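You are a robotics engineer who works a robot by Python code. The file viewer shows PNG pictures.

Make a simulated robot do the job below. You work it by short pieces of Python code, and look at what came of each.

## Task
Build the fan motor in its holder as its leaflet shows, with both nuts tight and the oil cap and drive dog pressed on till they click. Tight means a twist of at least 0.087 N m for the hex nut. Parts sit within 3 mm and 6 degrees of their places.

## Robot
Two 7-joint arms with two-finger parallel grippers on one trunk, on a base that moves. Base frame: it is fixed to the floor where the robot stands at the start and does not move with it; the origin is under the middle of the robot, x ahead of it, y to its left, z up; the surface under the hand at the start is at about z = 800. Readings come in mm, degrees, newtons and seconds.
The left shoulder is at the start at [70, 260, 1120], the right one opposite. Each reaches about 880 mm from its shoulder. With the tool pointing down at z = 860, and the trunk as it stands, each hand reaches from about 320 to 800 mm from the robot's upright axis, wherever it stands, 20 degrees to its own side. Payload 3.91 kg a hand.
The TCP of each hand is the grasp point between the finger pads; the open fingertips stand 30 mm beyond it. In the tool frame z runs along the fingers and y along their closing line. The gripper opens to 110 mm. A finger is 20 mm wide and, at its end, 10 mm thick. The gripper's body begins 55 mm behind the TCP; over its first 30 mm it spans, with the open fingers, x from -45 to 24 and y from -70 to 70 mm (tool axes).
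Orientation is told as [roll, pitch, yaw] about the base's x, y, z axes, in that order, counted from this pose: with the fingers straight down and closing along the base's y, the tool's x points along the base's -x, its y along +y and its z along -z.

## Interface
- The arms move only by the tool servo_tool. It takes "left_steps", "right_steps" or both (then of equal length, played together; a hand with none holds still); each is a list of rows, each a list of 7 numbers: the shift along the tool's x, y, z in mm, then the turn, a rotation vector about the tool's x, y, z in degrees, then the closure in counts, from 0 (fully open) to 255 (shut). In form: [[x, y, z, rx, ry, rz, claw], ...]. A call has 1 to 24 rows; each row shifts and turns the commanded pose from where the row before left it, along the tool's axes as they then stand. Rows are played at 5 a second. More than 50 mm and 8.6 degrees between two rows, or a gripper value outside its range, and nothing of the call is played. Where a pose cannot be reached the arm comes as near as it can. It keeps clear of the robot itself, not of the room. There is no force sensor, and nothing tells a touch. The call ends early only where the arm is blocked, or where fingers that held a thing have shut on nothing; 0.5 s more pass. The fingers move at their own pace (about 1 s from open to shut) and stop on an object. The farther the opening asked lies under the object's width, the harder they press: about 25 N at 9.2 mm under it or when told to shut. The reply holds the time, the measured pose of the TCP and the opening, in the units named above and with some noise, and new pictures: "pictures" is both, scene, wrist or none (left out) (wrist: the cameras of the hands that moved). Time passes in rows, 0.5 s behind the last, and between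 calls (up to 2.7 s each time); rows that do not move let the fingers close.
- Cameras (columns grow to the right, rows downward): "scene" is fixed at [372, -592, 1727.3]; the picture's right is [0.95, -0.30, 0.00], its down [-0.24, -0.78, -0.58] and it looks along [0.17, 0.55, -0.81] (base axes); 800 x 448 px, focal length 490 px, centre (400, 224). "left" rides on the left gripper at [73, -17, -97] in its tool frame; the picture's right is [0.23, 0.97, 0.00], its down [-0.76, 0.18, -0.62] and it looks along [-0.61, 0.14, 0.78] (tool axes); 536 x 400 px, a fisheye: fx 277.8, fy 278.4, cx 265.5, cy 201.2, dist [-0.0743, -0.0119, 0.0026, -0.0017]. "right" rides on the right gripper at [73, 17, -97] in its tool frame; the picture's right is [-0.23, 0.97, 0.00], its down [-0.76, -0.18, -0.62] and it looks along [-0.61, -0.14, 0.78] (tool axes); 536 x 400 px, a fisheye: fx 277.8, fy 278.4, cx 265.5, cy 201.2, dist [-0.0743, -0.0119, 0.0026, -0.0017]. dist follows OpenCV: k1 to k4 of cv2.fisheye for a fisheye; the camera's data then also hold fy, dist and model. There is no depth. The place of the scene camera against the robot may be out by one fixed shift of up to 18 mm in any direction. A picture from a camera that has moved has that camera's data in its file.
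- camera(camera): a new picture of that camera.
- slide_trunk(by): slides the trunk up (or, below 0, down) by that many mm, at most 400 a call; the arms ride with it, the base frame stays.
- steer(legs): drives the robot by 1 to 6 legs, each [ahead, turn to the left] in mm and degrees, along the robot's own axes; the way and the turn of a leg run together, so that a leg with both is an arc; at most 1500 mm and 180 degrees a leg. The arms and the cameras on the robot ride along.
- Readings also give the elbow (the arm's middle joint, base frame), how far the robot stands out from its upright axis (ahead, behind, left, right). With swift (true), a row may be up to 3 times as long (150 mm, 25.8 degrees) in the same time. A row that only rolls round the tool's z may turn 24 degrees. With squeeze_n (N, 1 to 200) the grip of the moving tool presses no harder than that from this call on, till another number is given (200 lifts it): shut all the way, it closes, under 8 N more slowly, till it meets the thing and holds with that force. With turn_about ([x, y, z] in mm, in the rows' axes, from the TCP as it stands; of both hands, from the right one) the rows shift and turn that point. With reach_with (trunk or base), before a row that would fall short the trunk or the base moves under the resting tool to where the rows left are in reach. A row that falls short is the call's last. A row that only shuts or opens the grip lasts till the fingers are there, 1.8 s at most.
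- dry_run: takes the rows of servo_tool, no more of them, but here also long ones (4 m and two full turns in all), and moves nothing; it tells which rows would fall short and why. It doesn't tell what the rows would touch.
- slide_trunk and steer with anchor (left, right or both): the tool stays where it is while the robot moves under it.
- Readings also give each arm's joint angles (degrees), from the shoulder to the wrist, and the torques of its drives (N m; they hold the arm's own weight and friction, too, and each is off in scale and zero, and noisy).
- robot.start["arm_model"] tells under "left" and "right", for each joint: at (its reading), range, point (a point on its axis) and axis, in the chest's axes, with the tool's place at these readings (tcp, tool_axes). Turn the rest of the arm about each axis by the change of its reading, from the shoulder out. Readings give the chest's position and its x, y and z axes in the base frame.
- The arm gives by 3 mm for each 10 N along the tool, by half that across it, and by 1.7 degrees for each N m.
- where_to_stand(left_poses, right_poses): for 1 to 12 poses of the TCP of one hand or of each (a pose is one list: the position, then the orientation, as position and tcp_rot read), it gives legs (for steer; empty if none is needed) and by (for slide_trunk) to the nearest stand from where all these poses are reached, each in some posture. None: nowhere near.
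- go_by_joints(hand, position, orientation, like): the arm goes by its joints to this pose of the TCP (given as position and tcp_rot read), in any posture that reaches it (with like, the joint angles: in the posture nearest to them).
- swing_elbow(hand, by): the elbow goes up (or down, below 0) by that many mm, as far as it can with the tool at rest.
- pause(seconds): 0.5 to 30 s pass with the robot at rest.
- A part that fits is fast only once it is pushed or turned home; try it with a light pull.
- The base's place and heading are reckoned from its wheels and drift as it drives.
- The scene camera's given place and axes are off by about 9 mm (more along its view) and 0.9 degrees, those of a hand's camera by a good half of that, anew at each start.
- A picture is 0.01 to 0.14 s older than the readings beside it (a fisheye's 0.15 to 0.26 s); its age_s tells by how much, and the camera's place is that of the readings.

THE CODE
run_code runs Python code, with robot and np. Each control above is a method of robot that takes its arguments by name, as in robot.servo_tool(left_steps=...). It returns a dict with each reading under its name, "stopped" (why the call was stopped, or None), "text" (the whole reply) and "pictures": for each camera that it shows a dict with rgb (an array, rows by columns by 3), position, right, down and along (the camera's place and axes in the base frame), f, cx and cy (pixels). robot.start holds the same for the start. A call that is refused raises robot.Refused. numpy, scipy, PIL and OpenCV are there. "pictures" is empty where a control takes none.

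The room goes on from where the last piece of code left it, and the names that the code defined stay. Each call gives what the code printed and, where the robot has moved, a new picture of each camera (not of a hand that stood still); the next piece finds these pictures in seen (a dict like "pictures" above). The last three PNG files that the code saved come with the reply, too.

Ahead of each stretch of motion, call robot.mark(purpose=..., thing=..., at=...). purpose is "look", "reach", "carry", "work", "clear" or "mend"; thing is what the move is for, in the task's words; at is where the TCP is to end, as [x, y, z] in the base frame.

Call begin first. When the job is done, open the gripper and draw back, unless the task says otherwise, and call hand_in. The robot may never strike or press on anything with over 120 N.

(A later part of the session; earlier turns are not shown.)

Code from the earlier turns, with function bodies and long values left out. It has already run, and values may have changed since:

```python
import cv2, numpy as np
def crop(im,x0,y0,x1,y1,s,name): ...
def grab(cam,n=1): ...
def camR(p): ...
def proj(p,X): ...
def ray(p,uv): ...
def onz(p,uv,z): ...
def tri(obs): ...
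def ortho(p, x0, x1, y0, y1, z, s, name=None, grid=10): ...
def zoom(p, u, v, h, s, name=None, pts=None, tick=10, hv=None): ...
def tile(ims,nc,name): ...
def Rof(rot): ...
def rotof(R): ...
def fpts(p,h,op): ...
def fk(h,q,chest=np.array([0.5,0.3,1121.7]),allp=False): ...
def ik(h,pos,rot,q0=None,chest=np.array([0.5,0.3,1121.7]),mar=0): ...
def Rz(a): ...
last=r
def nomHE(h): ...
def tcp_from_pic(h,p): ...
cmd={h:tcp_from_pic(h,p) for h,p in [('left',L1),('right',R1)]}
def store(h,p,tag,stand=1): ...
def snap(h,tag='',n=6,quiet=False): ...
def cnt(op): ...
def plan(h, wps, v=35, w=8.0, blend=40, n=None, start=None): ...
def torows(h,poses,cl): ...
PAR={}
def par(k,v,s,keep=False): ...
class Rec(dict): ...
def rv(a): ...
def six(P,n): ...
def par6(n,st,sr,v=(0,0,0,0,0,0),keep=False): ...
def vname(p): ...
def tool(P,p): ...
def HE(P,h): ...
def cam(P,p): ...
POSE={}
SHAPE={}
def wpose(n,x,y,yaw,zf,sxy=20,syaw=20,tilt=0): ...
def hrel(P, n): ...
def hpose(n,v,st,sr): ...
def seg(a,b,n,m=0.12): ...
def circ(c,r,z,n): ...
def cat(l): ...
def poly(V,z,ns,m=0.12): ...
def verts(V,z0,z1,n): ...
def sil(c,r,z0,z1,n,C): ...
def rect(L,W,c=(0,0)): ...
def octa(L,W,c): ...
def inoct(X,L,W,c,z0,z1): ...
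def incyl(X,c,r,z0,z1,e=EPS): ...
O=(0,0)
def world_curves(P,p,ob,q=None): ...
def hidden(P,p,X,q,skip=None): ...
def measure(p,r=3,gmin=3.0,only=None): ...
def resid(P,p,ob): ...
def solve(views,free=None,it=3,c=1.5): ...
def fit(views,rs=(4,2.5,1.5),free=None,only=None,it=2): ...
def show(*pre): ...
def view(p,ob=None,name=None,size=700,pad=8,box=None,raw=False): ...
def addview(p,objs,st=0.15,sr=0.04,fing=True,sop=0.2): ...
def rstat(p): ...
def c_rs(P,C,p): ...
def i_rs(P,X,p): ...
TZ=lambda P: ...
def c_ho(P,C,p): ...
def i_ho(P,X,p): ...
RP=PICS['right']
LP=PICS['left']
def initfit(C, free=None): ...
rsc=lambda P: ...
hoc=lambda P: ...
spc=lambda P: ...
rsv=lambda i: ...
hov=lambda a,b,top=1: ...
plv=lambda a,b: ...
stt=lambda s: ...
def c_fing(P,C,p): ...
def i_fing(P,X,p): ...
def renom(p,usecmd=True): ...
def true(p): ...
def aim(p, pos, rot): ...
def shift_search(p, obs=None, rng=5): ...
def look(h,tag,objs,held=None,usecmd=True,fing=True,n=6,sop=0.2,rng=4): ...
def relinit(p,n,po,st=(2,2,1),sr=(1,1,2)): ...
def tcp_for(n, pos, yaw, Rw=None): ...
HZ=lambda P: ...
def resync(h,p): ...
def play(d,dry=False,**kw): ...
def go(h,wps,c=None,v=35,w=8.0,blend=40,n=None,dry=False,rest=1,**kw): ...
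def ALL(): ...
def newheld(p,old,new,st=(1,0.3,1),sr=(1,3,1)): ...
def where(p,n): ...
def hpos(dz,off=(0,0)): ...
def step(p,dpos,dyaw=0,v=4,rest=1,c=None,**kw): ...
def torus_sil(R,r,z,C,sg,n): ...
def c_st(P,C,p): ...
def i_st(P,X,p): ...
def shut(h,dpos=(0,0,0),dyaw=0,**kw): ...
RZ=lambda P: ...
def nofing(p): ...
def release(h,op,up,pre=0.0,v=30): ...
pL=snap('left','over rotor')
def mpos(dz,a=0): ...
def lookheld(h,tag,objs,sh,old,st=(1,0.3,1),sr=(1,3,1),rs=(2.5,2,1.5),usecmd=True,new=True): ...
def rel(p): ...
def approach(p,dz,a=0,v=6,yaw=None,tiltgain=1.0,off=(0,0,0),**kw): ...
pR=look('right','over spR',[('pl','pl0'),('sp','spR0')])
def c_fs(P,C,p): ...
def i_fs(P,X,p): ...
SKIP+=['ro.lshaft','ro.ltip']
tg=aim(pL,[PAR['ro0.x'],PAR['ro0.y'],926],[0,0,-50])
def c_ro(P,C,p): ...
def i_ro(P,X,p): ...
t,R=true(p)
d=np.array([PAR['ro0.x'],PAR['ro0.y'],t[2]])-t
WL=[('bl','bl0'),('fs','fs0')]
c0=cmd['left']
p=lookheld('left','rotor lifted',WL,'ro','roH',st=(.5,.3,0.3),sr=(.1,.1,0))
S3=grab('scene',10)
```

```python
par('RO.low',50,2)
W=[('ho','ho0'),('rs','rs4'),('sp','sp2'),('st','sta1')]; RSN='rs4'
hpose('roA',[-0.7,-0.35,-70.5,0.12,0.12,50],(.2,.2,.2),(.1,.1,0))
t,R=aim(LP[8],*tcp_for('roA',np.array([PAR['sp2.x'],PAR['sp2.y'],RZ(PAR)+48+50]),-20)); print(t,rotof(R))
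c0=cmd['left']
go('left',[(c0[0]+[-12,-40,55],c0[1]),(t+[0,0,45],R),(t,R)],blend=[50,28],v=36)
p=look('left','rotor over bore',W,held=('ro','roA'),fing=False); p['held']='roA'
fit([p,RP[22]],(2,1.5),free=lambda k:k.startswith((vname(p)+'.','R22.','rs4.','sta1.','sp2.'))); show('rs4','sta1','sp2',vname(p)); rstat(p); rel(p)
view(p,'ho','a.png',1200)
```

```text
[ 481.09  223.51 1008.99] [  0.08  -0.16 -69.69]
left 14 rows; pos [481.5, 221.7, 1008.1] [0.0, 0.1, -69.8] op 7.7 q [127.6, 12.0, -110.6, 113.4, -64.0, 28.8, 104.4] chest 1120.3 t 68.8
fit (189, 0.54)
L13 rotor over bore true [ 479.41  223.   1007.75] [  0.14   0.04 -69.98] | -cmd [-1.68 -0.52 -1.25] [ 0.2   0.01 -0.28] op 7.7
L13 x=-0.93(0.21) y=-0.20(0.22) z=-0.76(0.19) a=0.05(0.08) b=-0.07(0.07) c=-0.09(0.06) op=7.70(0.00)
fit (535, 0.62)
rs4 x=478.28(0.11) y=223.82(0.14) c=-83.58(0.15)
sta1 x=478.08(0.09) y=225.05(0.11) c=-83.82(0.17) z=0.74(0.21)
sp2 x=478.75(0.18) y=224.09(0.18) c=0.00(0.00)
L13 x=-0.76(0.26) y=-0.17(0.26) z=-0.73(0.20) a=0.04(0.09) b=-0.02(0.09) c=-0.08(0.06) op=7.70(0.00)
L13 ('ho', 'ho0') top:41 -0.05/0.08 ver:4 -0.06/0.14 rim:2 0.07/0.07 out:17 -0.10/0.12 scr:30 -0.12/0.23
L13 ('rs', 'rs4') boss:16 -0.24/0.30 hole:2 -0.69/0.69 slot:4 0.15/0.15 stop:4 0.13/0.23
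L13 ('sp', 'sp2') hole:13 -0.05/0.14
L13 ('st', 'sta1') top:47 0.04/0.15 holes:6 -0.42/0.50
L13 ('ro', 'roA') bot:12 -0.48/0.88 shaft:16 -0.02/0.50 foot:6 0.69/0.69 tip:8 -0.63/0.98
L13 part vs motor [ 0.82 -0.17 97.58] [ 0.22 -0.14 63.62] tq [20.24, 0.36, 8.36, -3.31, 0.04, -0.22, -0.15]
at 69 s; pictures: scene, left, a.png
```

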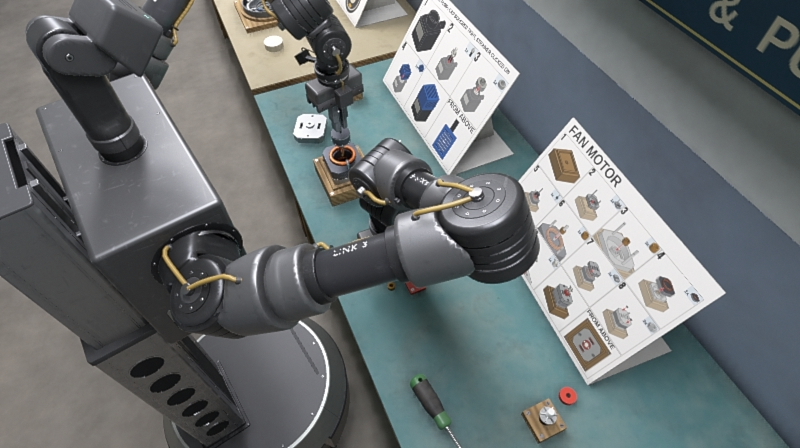

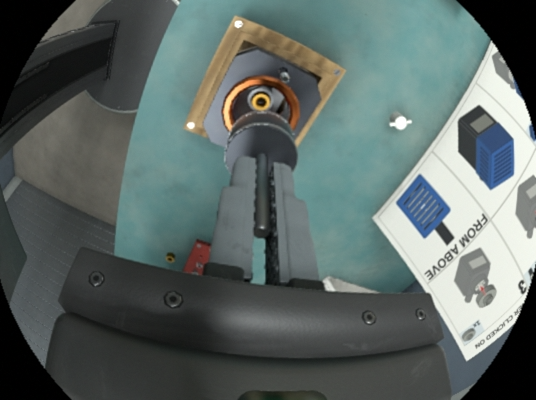

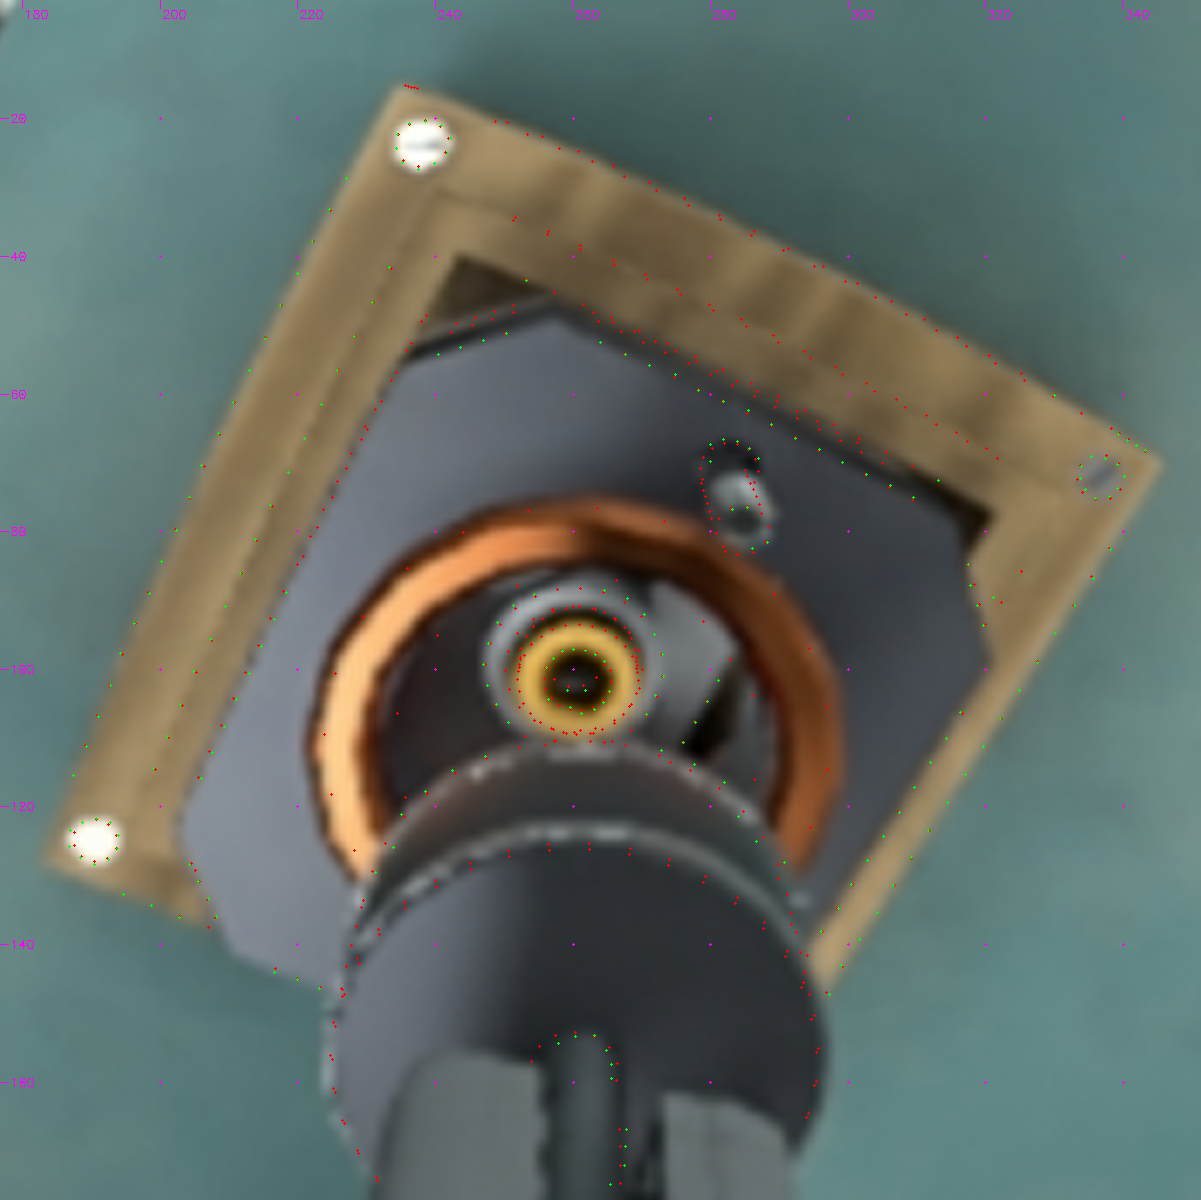

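```python
def tip(p):
    t,R=POSE[p['held']](PAR,p); return t+R@[0,0,-50]
tgt=np.array([478.65,224.0,RZ(PAR)+16.8])
d=tgt-tip(p); print(d)
step(p,d+[0,0,3],v=9)
p=look('left','rotor near bush',W,held=('ro','roA'),fing=False); p['held']='roA'
print(tgt-tip(p)); rel(p)
view(p,'ho','a.png',1000,box=(262,115,50))
```

```text
[ -0.58   0.15 -30.78]
left 7 rows; pos [478.9, 223.2, 980.5] [0.0, 0.1, -69.8] op 7.7 q [124.4, 11.9, -111.5, 114.8, -63.3, 24.7, 105.4] chest 1120.3 t 70.3
fit (178, 0.6)
L14 rotor near bush true [479.46 223.69 982.71] [  0.19   0.08 -70.01] | -cmd [-1.05  0.03  1.5 ] [ 0.26 -0.02 -0.32] op 7.7
L14 x=0.73(0.17) y=-0.49(0.18) z=1.69(0.17) a=0.09(0.08) b=-0.11(0.07) c=-0.12(0.06) op=7.70(0.00)
[-0.62 -0.66 -5.72]
L14 part vs motor [ 0.8   0.58 72.52] [ 0.29 -0.22 63.57] tq [19.97, 0.43, 8.4, -2.84, 0.11, -0.28, -0.05]
at 70 s; pictures: scene, left, a.png
```

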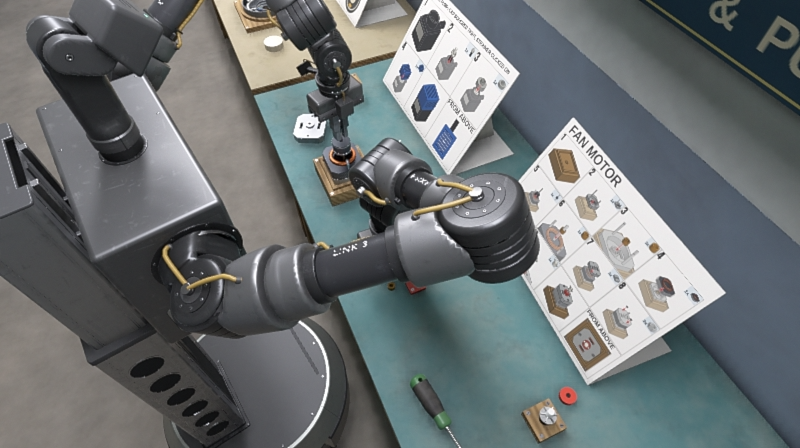

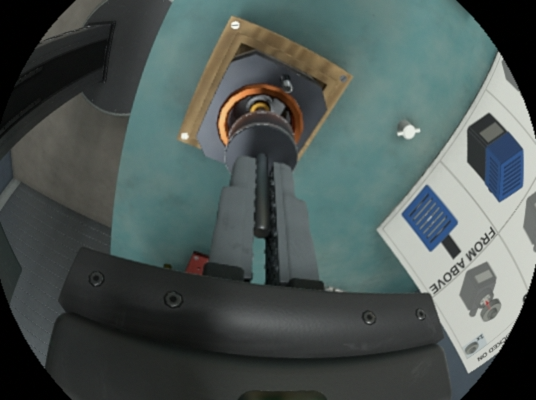

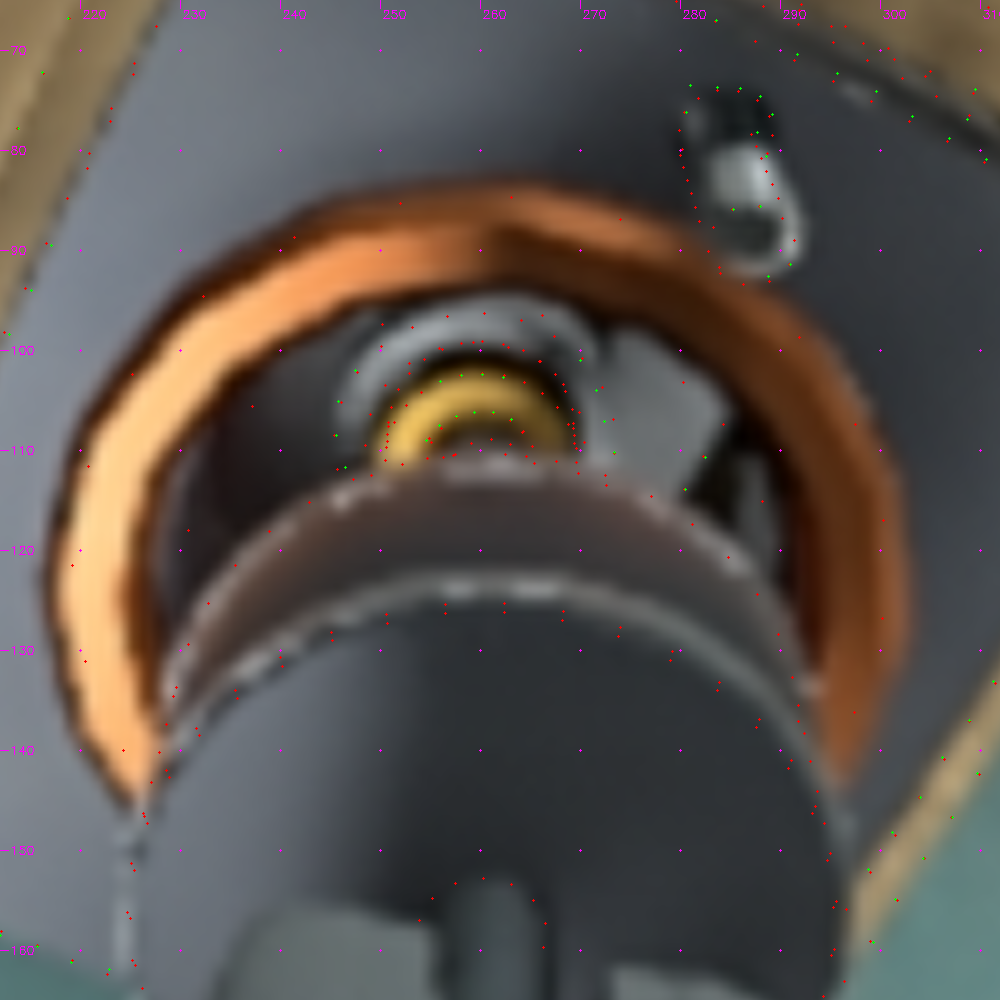

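```python
def lookro(tag):
    p=look('left',tag,W,held=('ro','roA'),fing=False); p['held']='roA'
    print('tip to go',tgt-tip(p)); rel(p); return p
step(p,[-0.55,-0.6,-4.0],v=3)
p=lookro('rotor near bush 2')
```

```text
left 4 rows; pos [480.2, 222.2, 977.1] [0.0, 0.1, -69.8] op 7.7 q [123.9, 11.7, -111.6, 114.8, -63.3, 24.3, 105.6] chest 1120.3 t 71.2
fit (172, 0.65)
L15 rotor near bush 2 true [478.73 223.42 977.19] [  0.12   0.09 -69.99] | -cmd [-1.23  0.36 -0.02] [ 0.25  0.05 -0.3 ] op 7.7
L15 x=-0.49(0.17) y=0.65(0.17) z=-0.14(0.16) a=0.09(0.08) b=-0.06(0.07) c=-0.14(0.06) op=7.70(0.00)
tip to go [ 0.25 -0.37 -0.19]
L15 part vs motor [-0.01  0.3  66.99] [ 0.28 -0.16 63.59] tq [20.01, -0.46, 8.36, -3.29, 0.03, -0.31, -0.05]
at 71 s; pictures: scene, left
```

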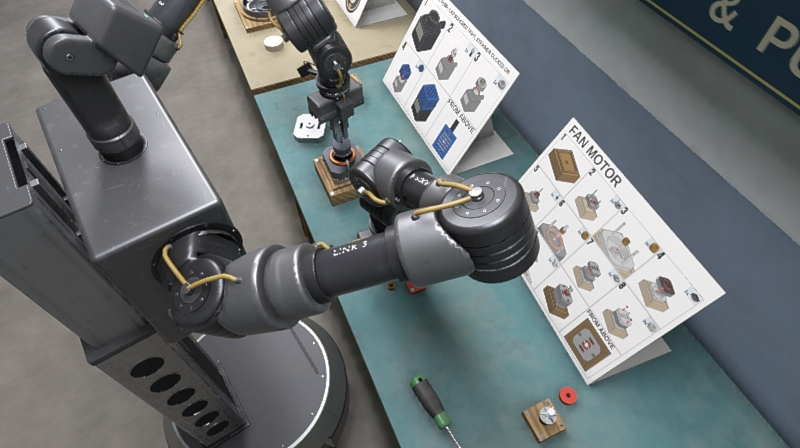

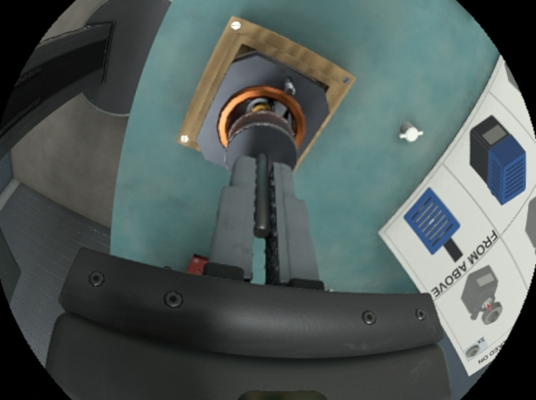

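```python
c0=cmd['left']; a=c0[0]+[0.15,-0.25,0]
play({'left':([(a+[0,0,-z],c0[1]) for z in (0.5,2,4,5.5,6,6)],None)})
p=lookro('rotor in bush')
if (tgt-tip(p))[2]>4.5 and last['left_joint torques'][0]>18.5:
    step(p,[0,0,-9],v=3)
    p=lookro('rotor in shield')
```

```text
left 6 rows; pos [478.9, 222.1, 971.3] [0.0, 0.1, -69.8] op 7.7 q [123.2, 11.5, -111.8, 115.0, -63.1, 23.3, 105.9] chest 1120.3 t 72.7
fit (171, 0.69)
L16 rotor in bush true [478.66 223.43 970.55] [  0.17   0.11 -70.  ] | -cmd [-1.45  0.61 -0.66] [ 0.28  0.01 -0.31] op 7.7
L16 x=0.37(0.15) y=0.53(0.16) z=-0.83(0.16) a=0.15(0.08) b=-0.10(0.07) c=-0.08(0.06) op=7.70(0.00)
tip to go [ 0.24 -0.43  6.44]
L16 part vs motor [-0.03  0.34 60.35] [ 0.31 -0.19 63.58] tq [19.78, -0.85, 8.57, -3.25, -0.03, -0.26, -0.12]
left 7 rows; pos [478.8, 223.6, 962.1] [-0.1, 0.1, -69.8] op 7.7 q [122.2, 11.4, -112.2, 115.2, -63.0, 22.2, 105.9] chest 1120.3 t 74.2
fit (146, 0.73)
L17 rotor in shield true [478.41 223.28 962.  ] [  0.11   0.15 -69.98] | -cmd [-1.7   0.47 -0.22] [ 0.3   0.07 -0.28] op 7.7
L17 x=0.00(0.14) y=-0.40(0.14) z=-0.36(0.18) a=0.12(0.07) b=-0.10(0.07) c=-0.10(0.06) op=7.70(0.00)
tip to go [ 0.63 -0.33 15.  ]
L17 part vs motor [-0.37  0.22 51.8 ] [ 0.33 -0.13 63.6 ] tq [20.52, 0.01, 8.34, -3.15, 0.02, -0.36, -0.15]
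at 74 s; pictures: scene, left
```

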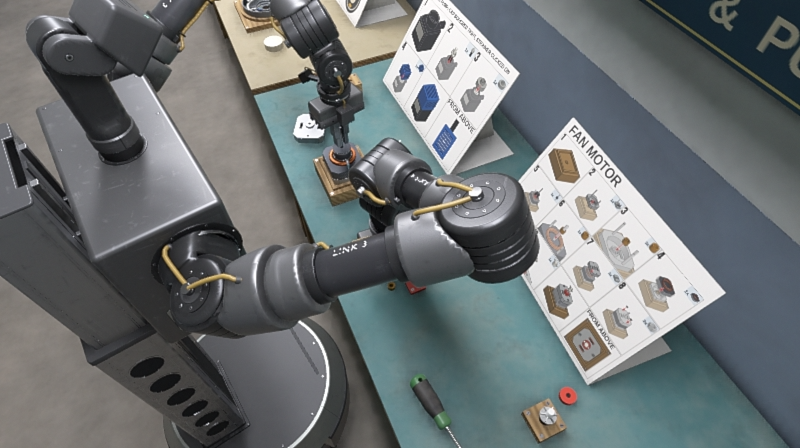

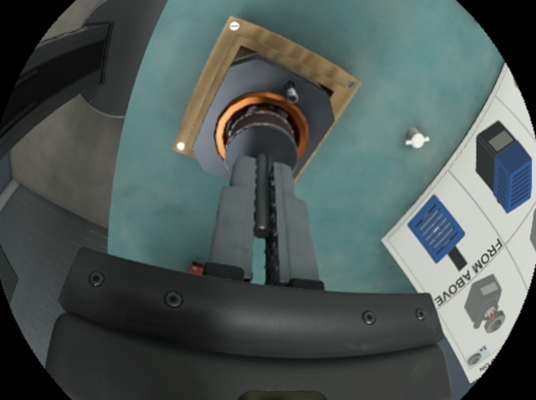

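```python
step(p,[0.3,0.2,-14],v=4)
p=lookro('rotor in bore')
z=where(p,'roA')[0][2]-mpos(0)[2]
if z<39.5 and last['left_joint torques'][0]>18.5:
    step(p,[0,0,-(37.8-16.6)],v=6)
    p=lookro('rotor down')
view(p,'ho','a.png',1000,box=(262,150,90))
```

```text
left 7 rows; pos [479.0, 222.4, 947.1] [0.1, 0.2, -69.7] op 7.7 q [120.4, 11.1, -112.8, 115.5, -62.7, 20.0, 106.3] chest 1120.3 t 75.7
fit (160, 0.72)
L18 rotor in bore true [478.49 223.41 948.53] [  0.19   0.25 -69.93] | -cmd [-1.92  0.4   0.32] [ 0.42  0.03 -0.23] op 7.7
L18 x=0.10(0.12) y=0.17(0.11) z=0.83(0.17) a=0.14(0.07) b=0.01(0.07) c=-0.12(0.05) op=7.70(0.00)
tip to go [ 0.46 -0.71 28.46]
L18 part vs motor [-0.24  0.49 38.34] [ 0.45 -0.17 63.65] tq [21.35, 0.28, 9.41, -3.26, 0.48, -0.73, -0.05]
left 7 rows; pos [478.2, 222.7, 928.9] [0.4, 0.2, -69.7] op 7.7 q [118.8, 10.5, -114.5, 115.7, -61.3, 17.4, 106.7] chest 1119.3 t 77.2
fit (178, 0.84)
L19 rotor down true [478.46 223.77 929.59] [  0.38   0.04 -69.88] | -cmd [-1.95  0.76  2.58] [ 0.29 -0.21 -0.18] op 7.7
L19 x=0.00(0.10) y=0.26(0.08) z=1.06(0.12) a=-0.12(0.06) b=0.00(0.07) c=-0.09(0.05) op=7.70(0.00)
tip to go [-0.02 -0.8  47.4 ]
L19 part vs motor [ 0.04  0.69 19.4 ] [ 0.32 -0.41 63.71] tq [18.24, -1.82, 7.94, -2.04, 0.72, -0.48, -0.07]
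at 77 s; pictures: scene, left, a.png
```

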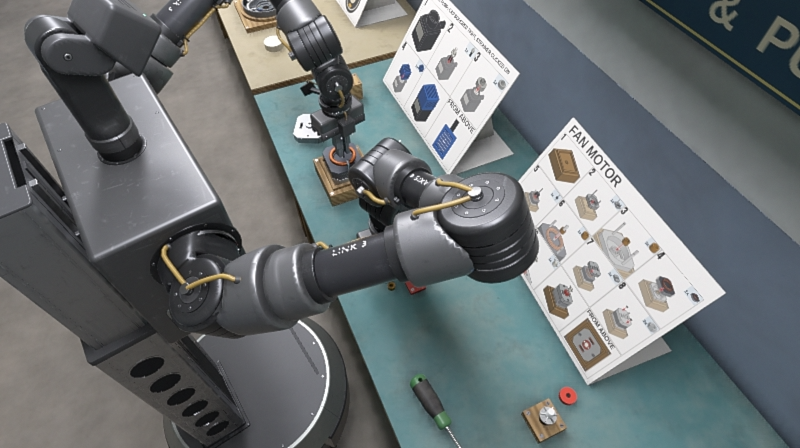

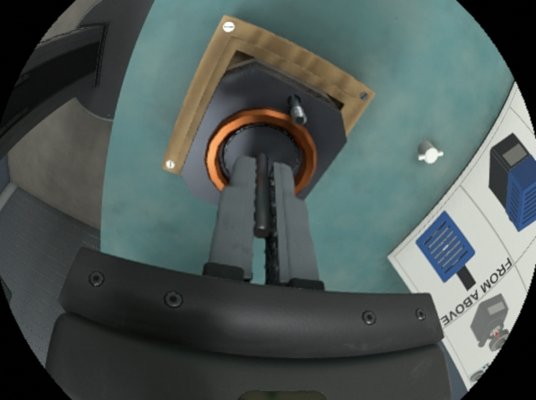

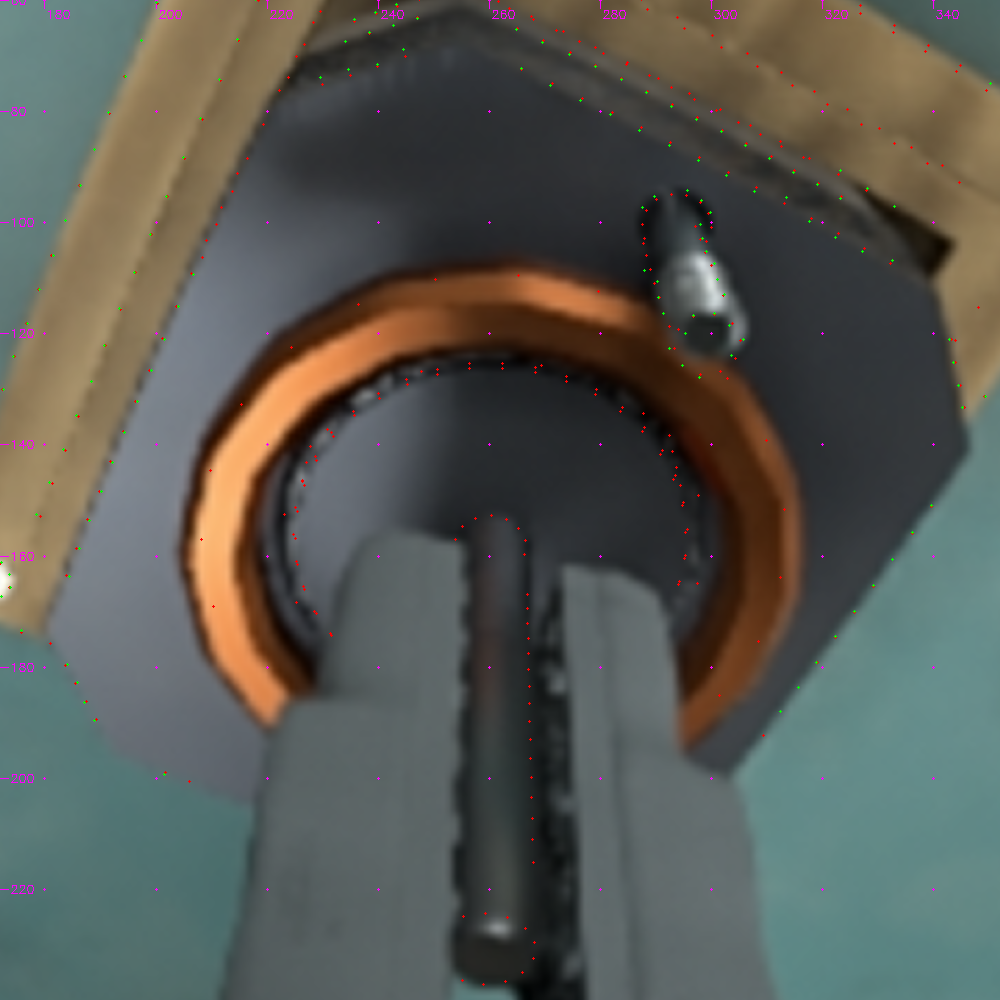

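```python
robot.mark(purpose='clear',thing='rotor',at=(cmd['left'][0]+[0,0,68]).tolist())
release('left',30,68)
wpose('rs5',PAR['rs4.x'],PAR['rs4.y'],PAR['rs4.c'],RZ,sxy=0.5,syaw=0.5)
wpose('sta2',PAR['sta1.x'],PAR['sta1.y'],PAR['sta1.c'],lambda P:RZ(P)+P['RS.H']+P['sta1.z'],sxy=0.7,syaw=0.7)
wpose('ro1',478.4,224.3,0,lambda P:RZ(P)+P['ro1.z'],sxy=0.7,syaw=0,tilt=1.5); par('ro1.z',18,2)
W=[('ho','ho0'),('rs','rs5'),('st','sta2'),('ro','ro1')]; RSN='rs5'
p=look('left','rotor placed',W)
fit([p],(3,2,1.5),free=lambda k:k.startswith((vname(p)+'.','rs5.','sta2.','ro1.'))); show('rs5','sta2','ro1',vname(p)); rstat(p)
view(p,'st','a.png',1100)
```

```text
left 7 rows; pos [480.4, 223.1, 995.2] [0.0, -0.2, -69.7] op 29.7 q [125.9, 12.1, -111.3, 114.1, -63.3, 26.7, 105.0] chest 1121.5 t 79.3
fit (264, 0.64)
L20 rotor placed true [479.58 223.86 993.39] [  0.26  -0.29 -69.82] | -cmd [-0.83  0.84 -1.62] [-0.07 -0.21 -0.13] op 29.7
L20 x=0.05(0.13) y=0.40(0.15) z=-1.71(0.15) a=0.04(0.06) b=-0.24(0.05) c=-0.05(0.05) op=30.21(0.07)
fit (266, 0.54)
rs5 x=477.73(0.19) y=224.00(0.27) c=-84.18(0.22)
sta2 x=478.30(0.12) y=224.93(0.15) c=-83.69(0.21)
ro1 x=478.82(0.29) y=224.76(0.39) c=0.00(0.00) a=0.34(0.40) b=-0.22(0.29) z=19.17(1.40)
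L20 x=0.69(0.27) y=0.31(0.27) z=-1.59(0.17) a=0.07(0.09) b=-0.03(0.10) c=-0.02(0.06) op=30.18(0.07)
L20 ('ho', 'ho0') top:44 -0.00/0.09 ver:4 -0.02/0.05 rim:3 0.25/0.25 out:16 -0.04/0.06 scr:33 -0.05/0.18
L20 ('rs', 'rs5') stud:6 -0.10/0.80 stop:10 0.23/0.40
L20 ('st', 'sta2') top:50 -0.03/0.16 bot:1 0.35/0.35 holes:12 -0.11/0.52
L20 ('ro', 'ro1') shaft:28 0.07/0.15 foot:6 0.01/0.17 tip:10 0.57/0.57
L20 ('fing', 'tool') tipm:7 -0.24/0.24 endm:3 0.14/0.39 tipp:10 -0.08/0.08 farp:20 0.13/0.16 endp:3 0.38/0.38
at 79 s; pictures: scene, left, a.png
```

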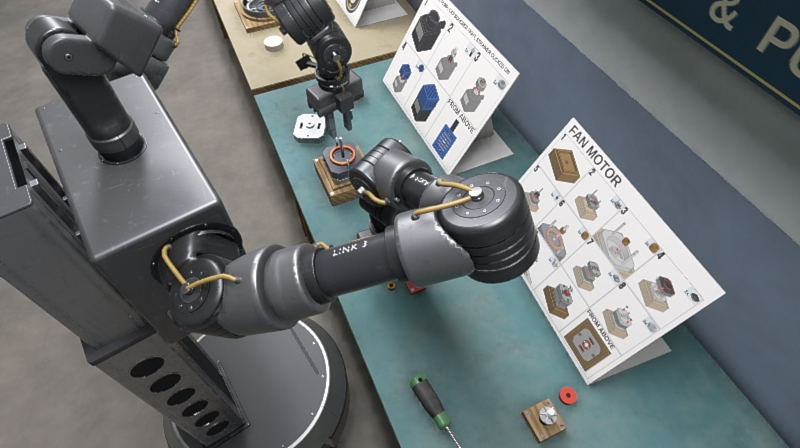

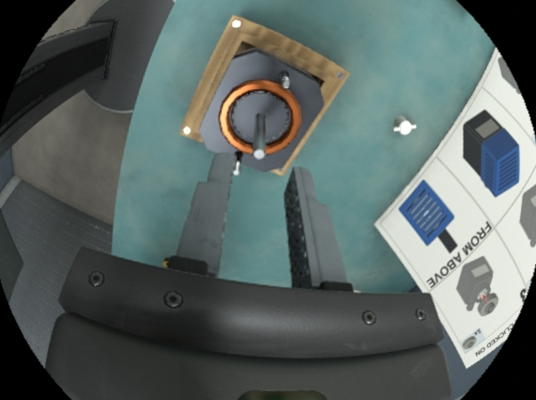

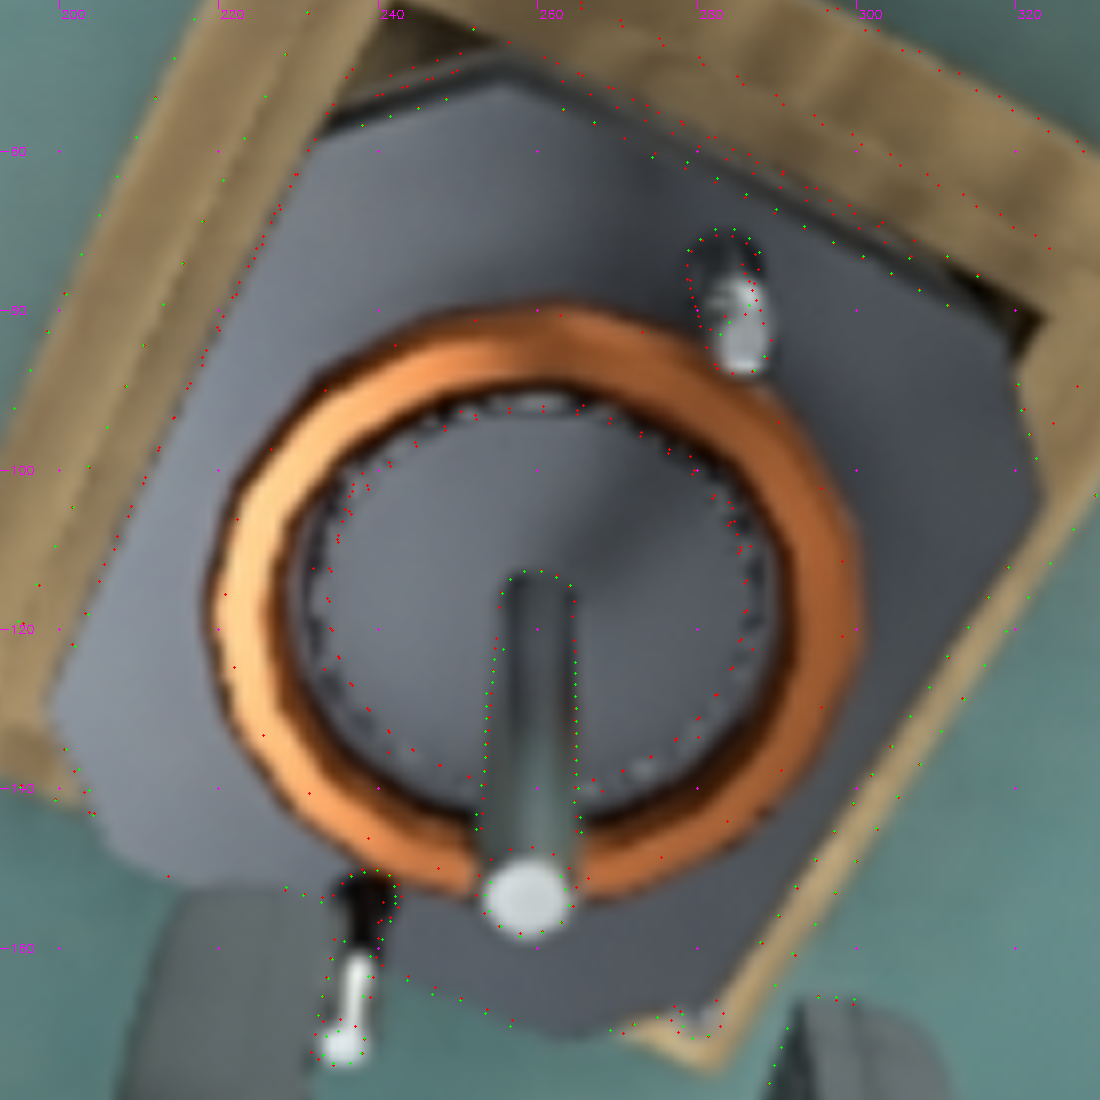

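```python
pL=LP[9]; pL['objs'].append(('sp','sp1')); par('sp1.z',8.3,3)
fit([pL,LP[8]],(2,1.5,1.5),free=lambda k:k.startswith(('sp1.',))); show('sp1','RS','SP'); rstat(pL)
tile([view(pL,'sp1',pad=10,raw=True),view(pL,'sp1',pad=10),view(LP[2],box=(48,60,20),raw=True),view(LP[2],box=(48,60,20))],2,'a.png')
tile([view(RP[9],box=(262,175,28),raw=True),view(RP[9],box=(262,175,28)),view(LP[5],box=(262,150,25),raw=True),view(LP[5],box=(262,150,25))],2,'b.png')
```

```text
fit (993, 0.58)
sp1 x=478.58(0.37) y=224.22(0.56) c=0.00(0.00) z=8.97(1.61)
RS L=92.10(0.07) W=80.00(0.07) c=13.06(0.03) H=19.22(0.11) r=33.45(0.03) fl=4.05(0.12) br=12.01(0.03) bz=12.50(0.12) cr=9.33(0.04) cz=7.23(0.13) hr=4.22(0.03) sl=23.71(0.07) sw=7.95(0.04) sy=23.98(0.03) sx=38.64(0.04) sr=2.67(0.01) sz=71.75(0.15)
SP r=8.04(0.04) h=4.49(0.04) H=9.13(0.11)
L9 ('ho', 'ho0') top:37 -0.17/0.20 bot:17 -0.16/0.22 ver:5 0.18/0.18 rim:15 0.20/0.20 out:20 0.03/0.13 outb:16 0.25/0.25 scr:20 0.14/0.24
L9 ('rs', 'rs3') top:34 -0.05/0.11 rec:42 0.24/0.24 boss:1 -0.98/0.98 slot:18 0.10/0.20 stud:27 0.01/0.23 stop:16 0.43/0.45
L9 ('bl', 'bl0') top:29 -0.13/0.15 bot:24 0.11/0.22 ver:24 -0.09/0.18 scr:21 -0.04/0.27
L9 ('ro', 'ro0') bot:12 0.84/0.87 shaft:28 0.05/0.34 foot:5 -0.09/0.18 tip:12 0.43/0.78
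L9 ('fs', 'fs0') top:72 -0.02/0.05 bot:15 -0.07/0.20 boss:8 -0.24/0.24 bossb:9 0.14/0.14 hole:16 -0.09/0.09 slot:32 0.23/0.23 holes:27 -0.08/0.13
L9 ('fing', 'tool') tipm:7 0.03/0.45 endm:3 -0.02/0.23 tipp:10 0.04/0.08 farp:20 0.27/0.28 endp:3 0.69/0.69
at 79 s; pictures: a.png, b.png
```

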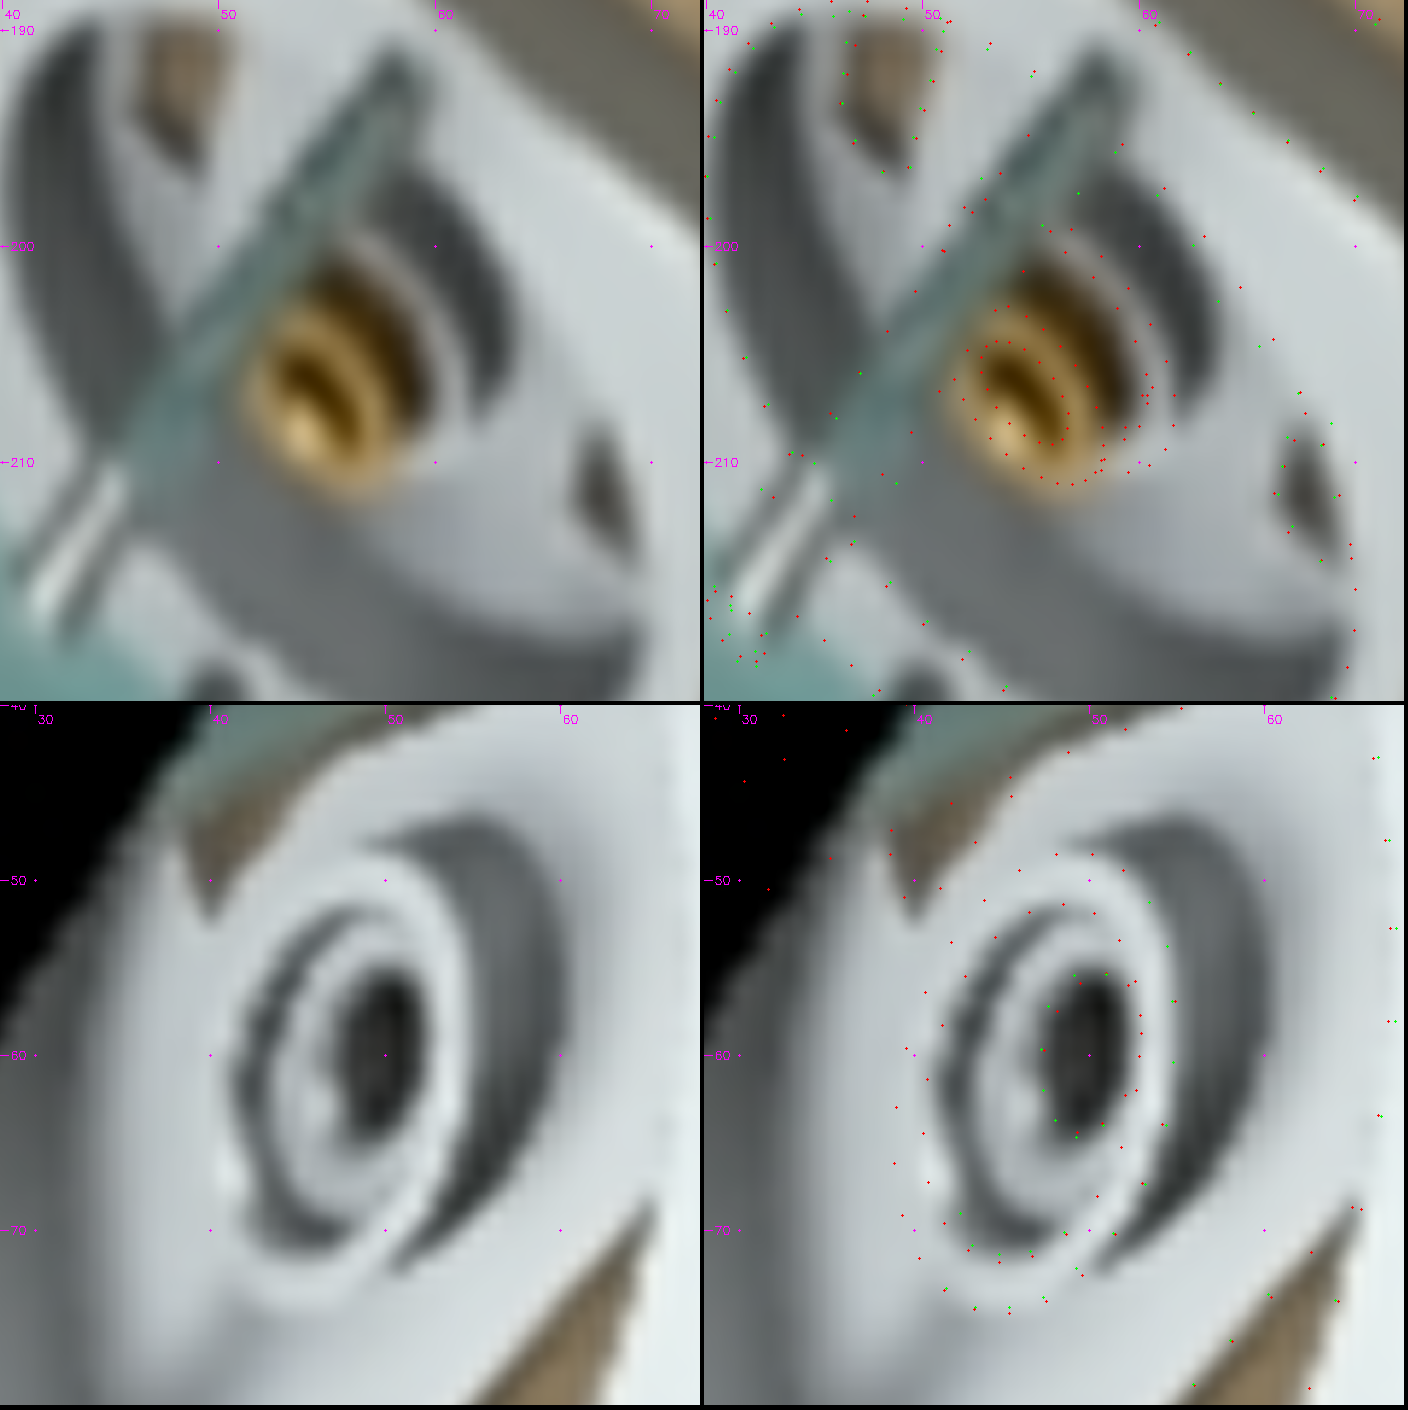

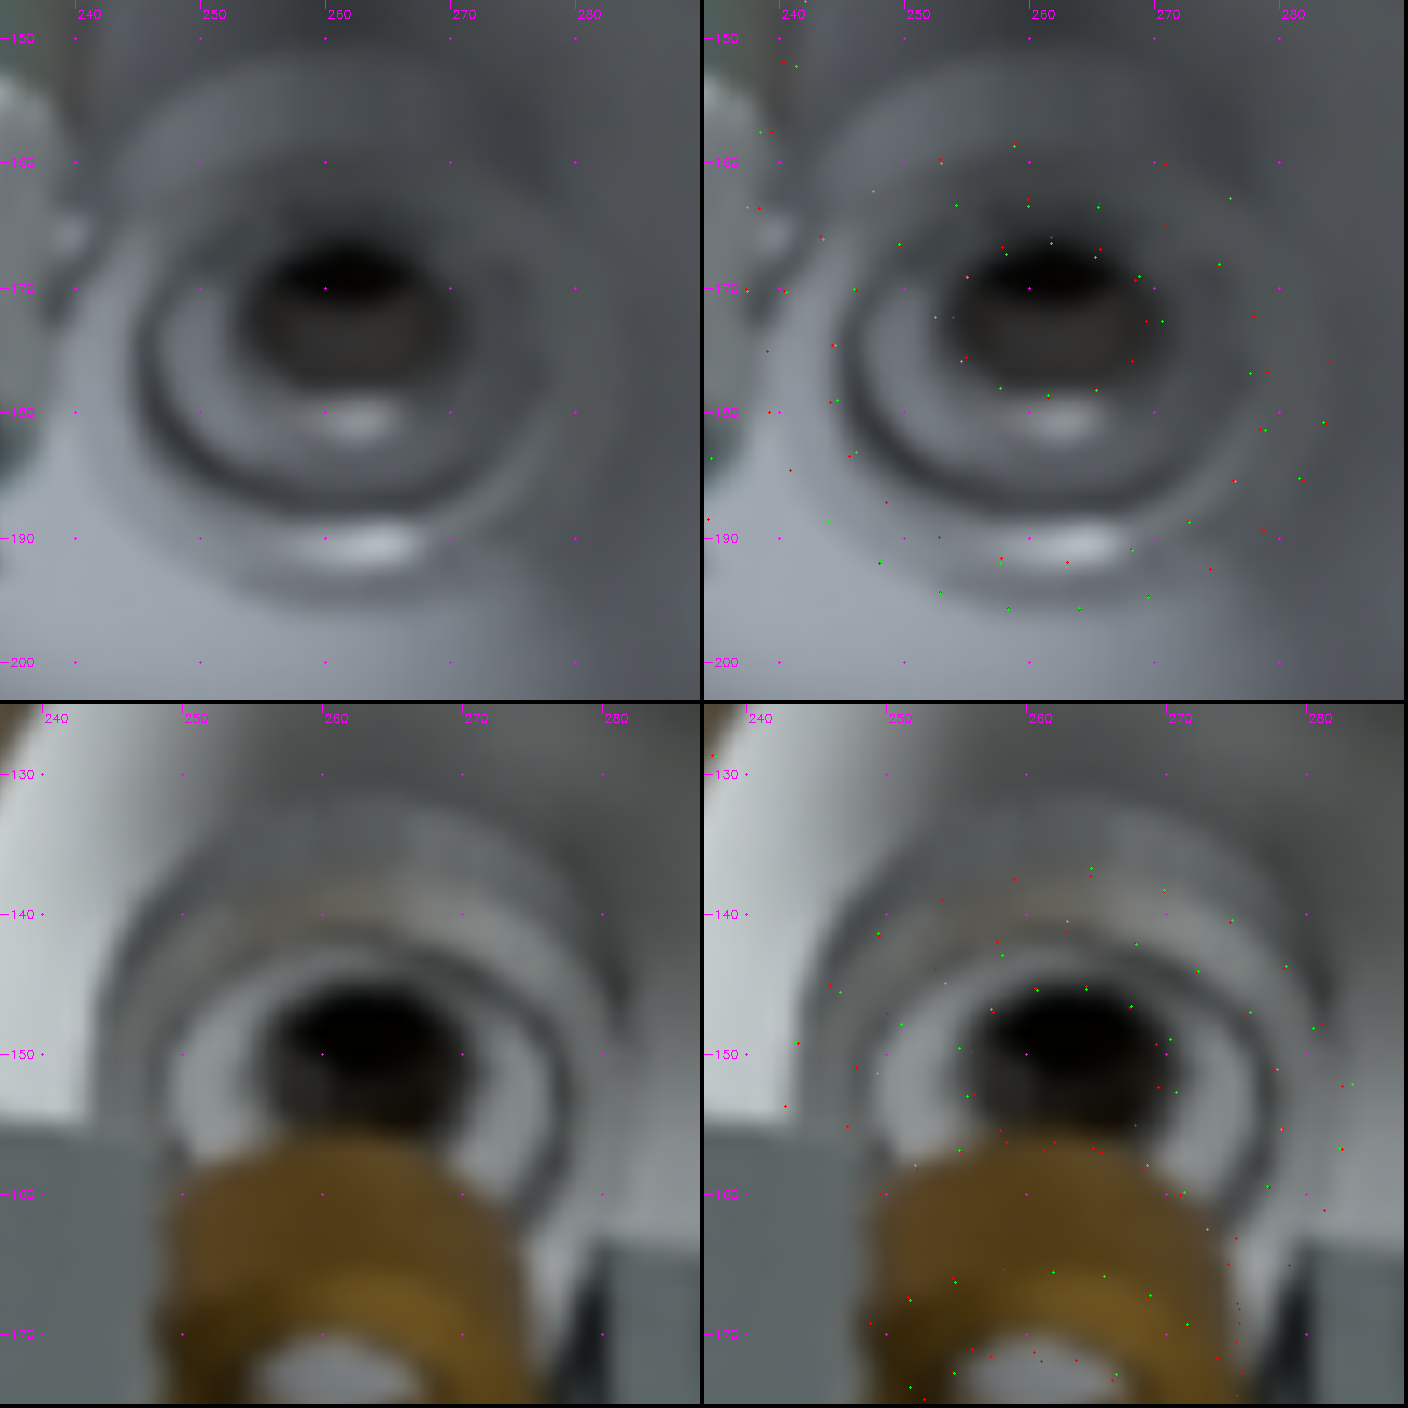

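```python
par('sp1.z',9.4,0.5)
tg=[PAR['fs0.x']+1.2,PAR['fs0.y'],915]; rot=[0,0,PAR['fs0.c']]
wp=[([462,320,1010],[0,0,-88]),(tg,rot)]
go('left',wp+[([tg[0],tg[1],834],rot)],dry=True)
robot.mark(purpose='reach',thing='front end shield',at=tg)
go('left',wp,c=cnt(100),v=40,blend=70)
pL=look('left','over fs',[('fs','fs0'),('bl','bl0')]+W)
tg=aim(pR,[PAR['spR0.x'],PAR['spR0.y'],PAR['table']+34.2],[0,0,-84]); print(tg[0])
robot.mark(purpose='reach',thing='second brass bush',at=tg[0].tolist())
go('right',[tg],c=cnt(28),v=22,rest=2)
p=look('right','at spR',[('pl','pl0'),('sp','spR0')])
print(true(p)[0]-[PAR['spR0.x'],PAR['spR0.y'],PAR['table']+30])
tile([view(p,box=(300,140,90)),view(pL,'fs')],2,'a.png')
```

```text
13 rows: every row is in reach
left 9 rows; pos [431.0, 427.3, 915.7] [-0.2, -0.2, -110.3] op 100.2 q [121.6, 39.9, -125.5, 120.8, -66.0, 13.8, 38.8] chest 1119.7 t 81.4
fit (364, 0.69)
L21 over fs true [430.93 426.36 916.17] [  -0.4    -0.1  -110.29] | -cmd [-0.61 -0.8   1.17] [0.05 0.41 0.2 ] op 100.2
L21 x=0.96(0.15) y=-1.47(0.08) z=1.34(0.10) a=0.21(0.04) b=0.15(0.08) c=0.14(0.03) op=99.88(0.07)
[ 498.11 -100.96  834.8 ]
right 8 rows; pos [499.1, -102.3, 834.4] [0.1, 0.1, -84.2] op 28.4 q [107.4, 32.3, -121.4, 138.1, -64.4, -5.8, -68.3] chest 1120.0 t 83.1
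fit (106, 0.91)
R24 at spR true [ 499.39 -100.58  833.78] [  0.07   0.   -84.09] | -cmd [ 1.29  0.38 -1.02] [ 0.13 -0.09 -0.25] op 28.4
R24 x=0.54(0.08) y=0.95(0.14) z=-1.08(0.20) a=-0.06(0.11) b=-0.05(0.11) c=0.06(0.09) op=29.08(0.10)
[1.02 0.27 3.93]
at 83 s; pictures: scene, right, left, a.png
```

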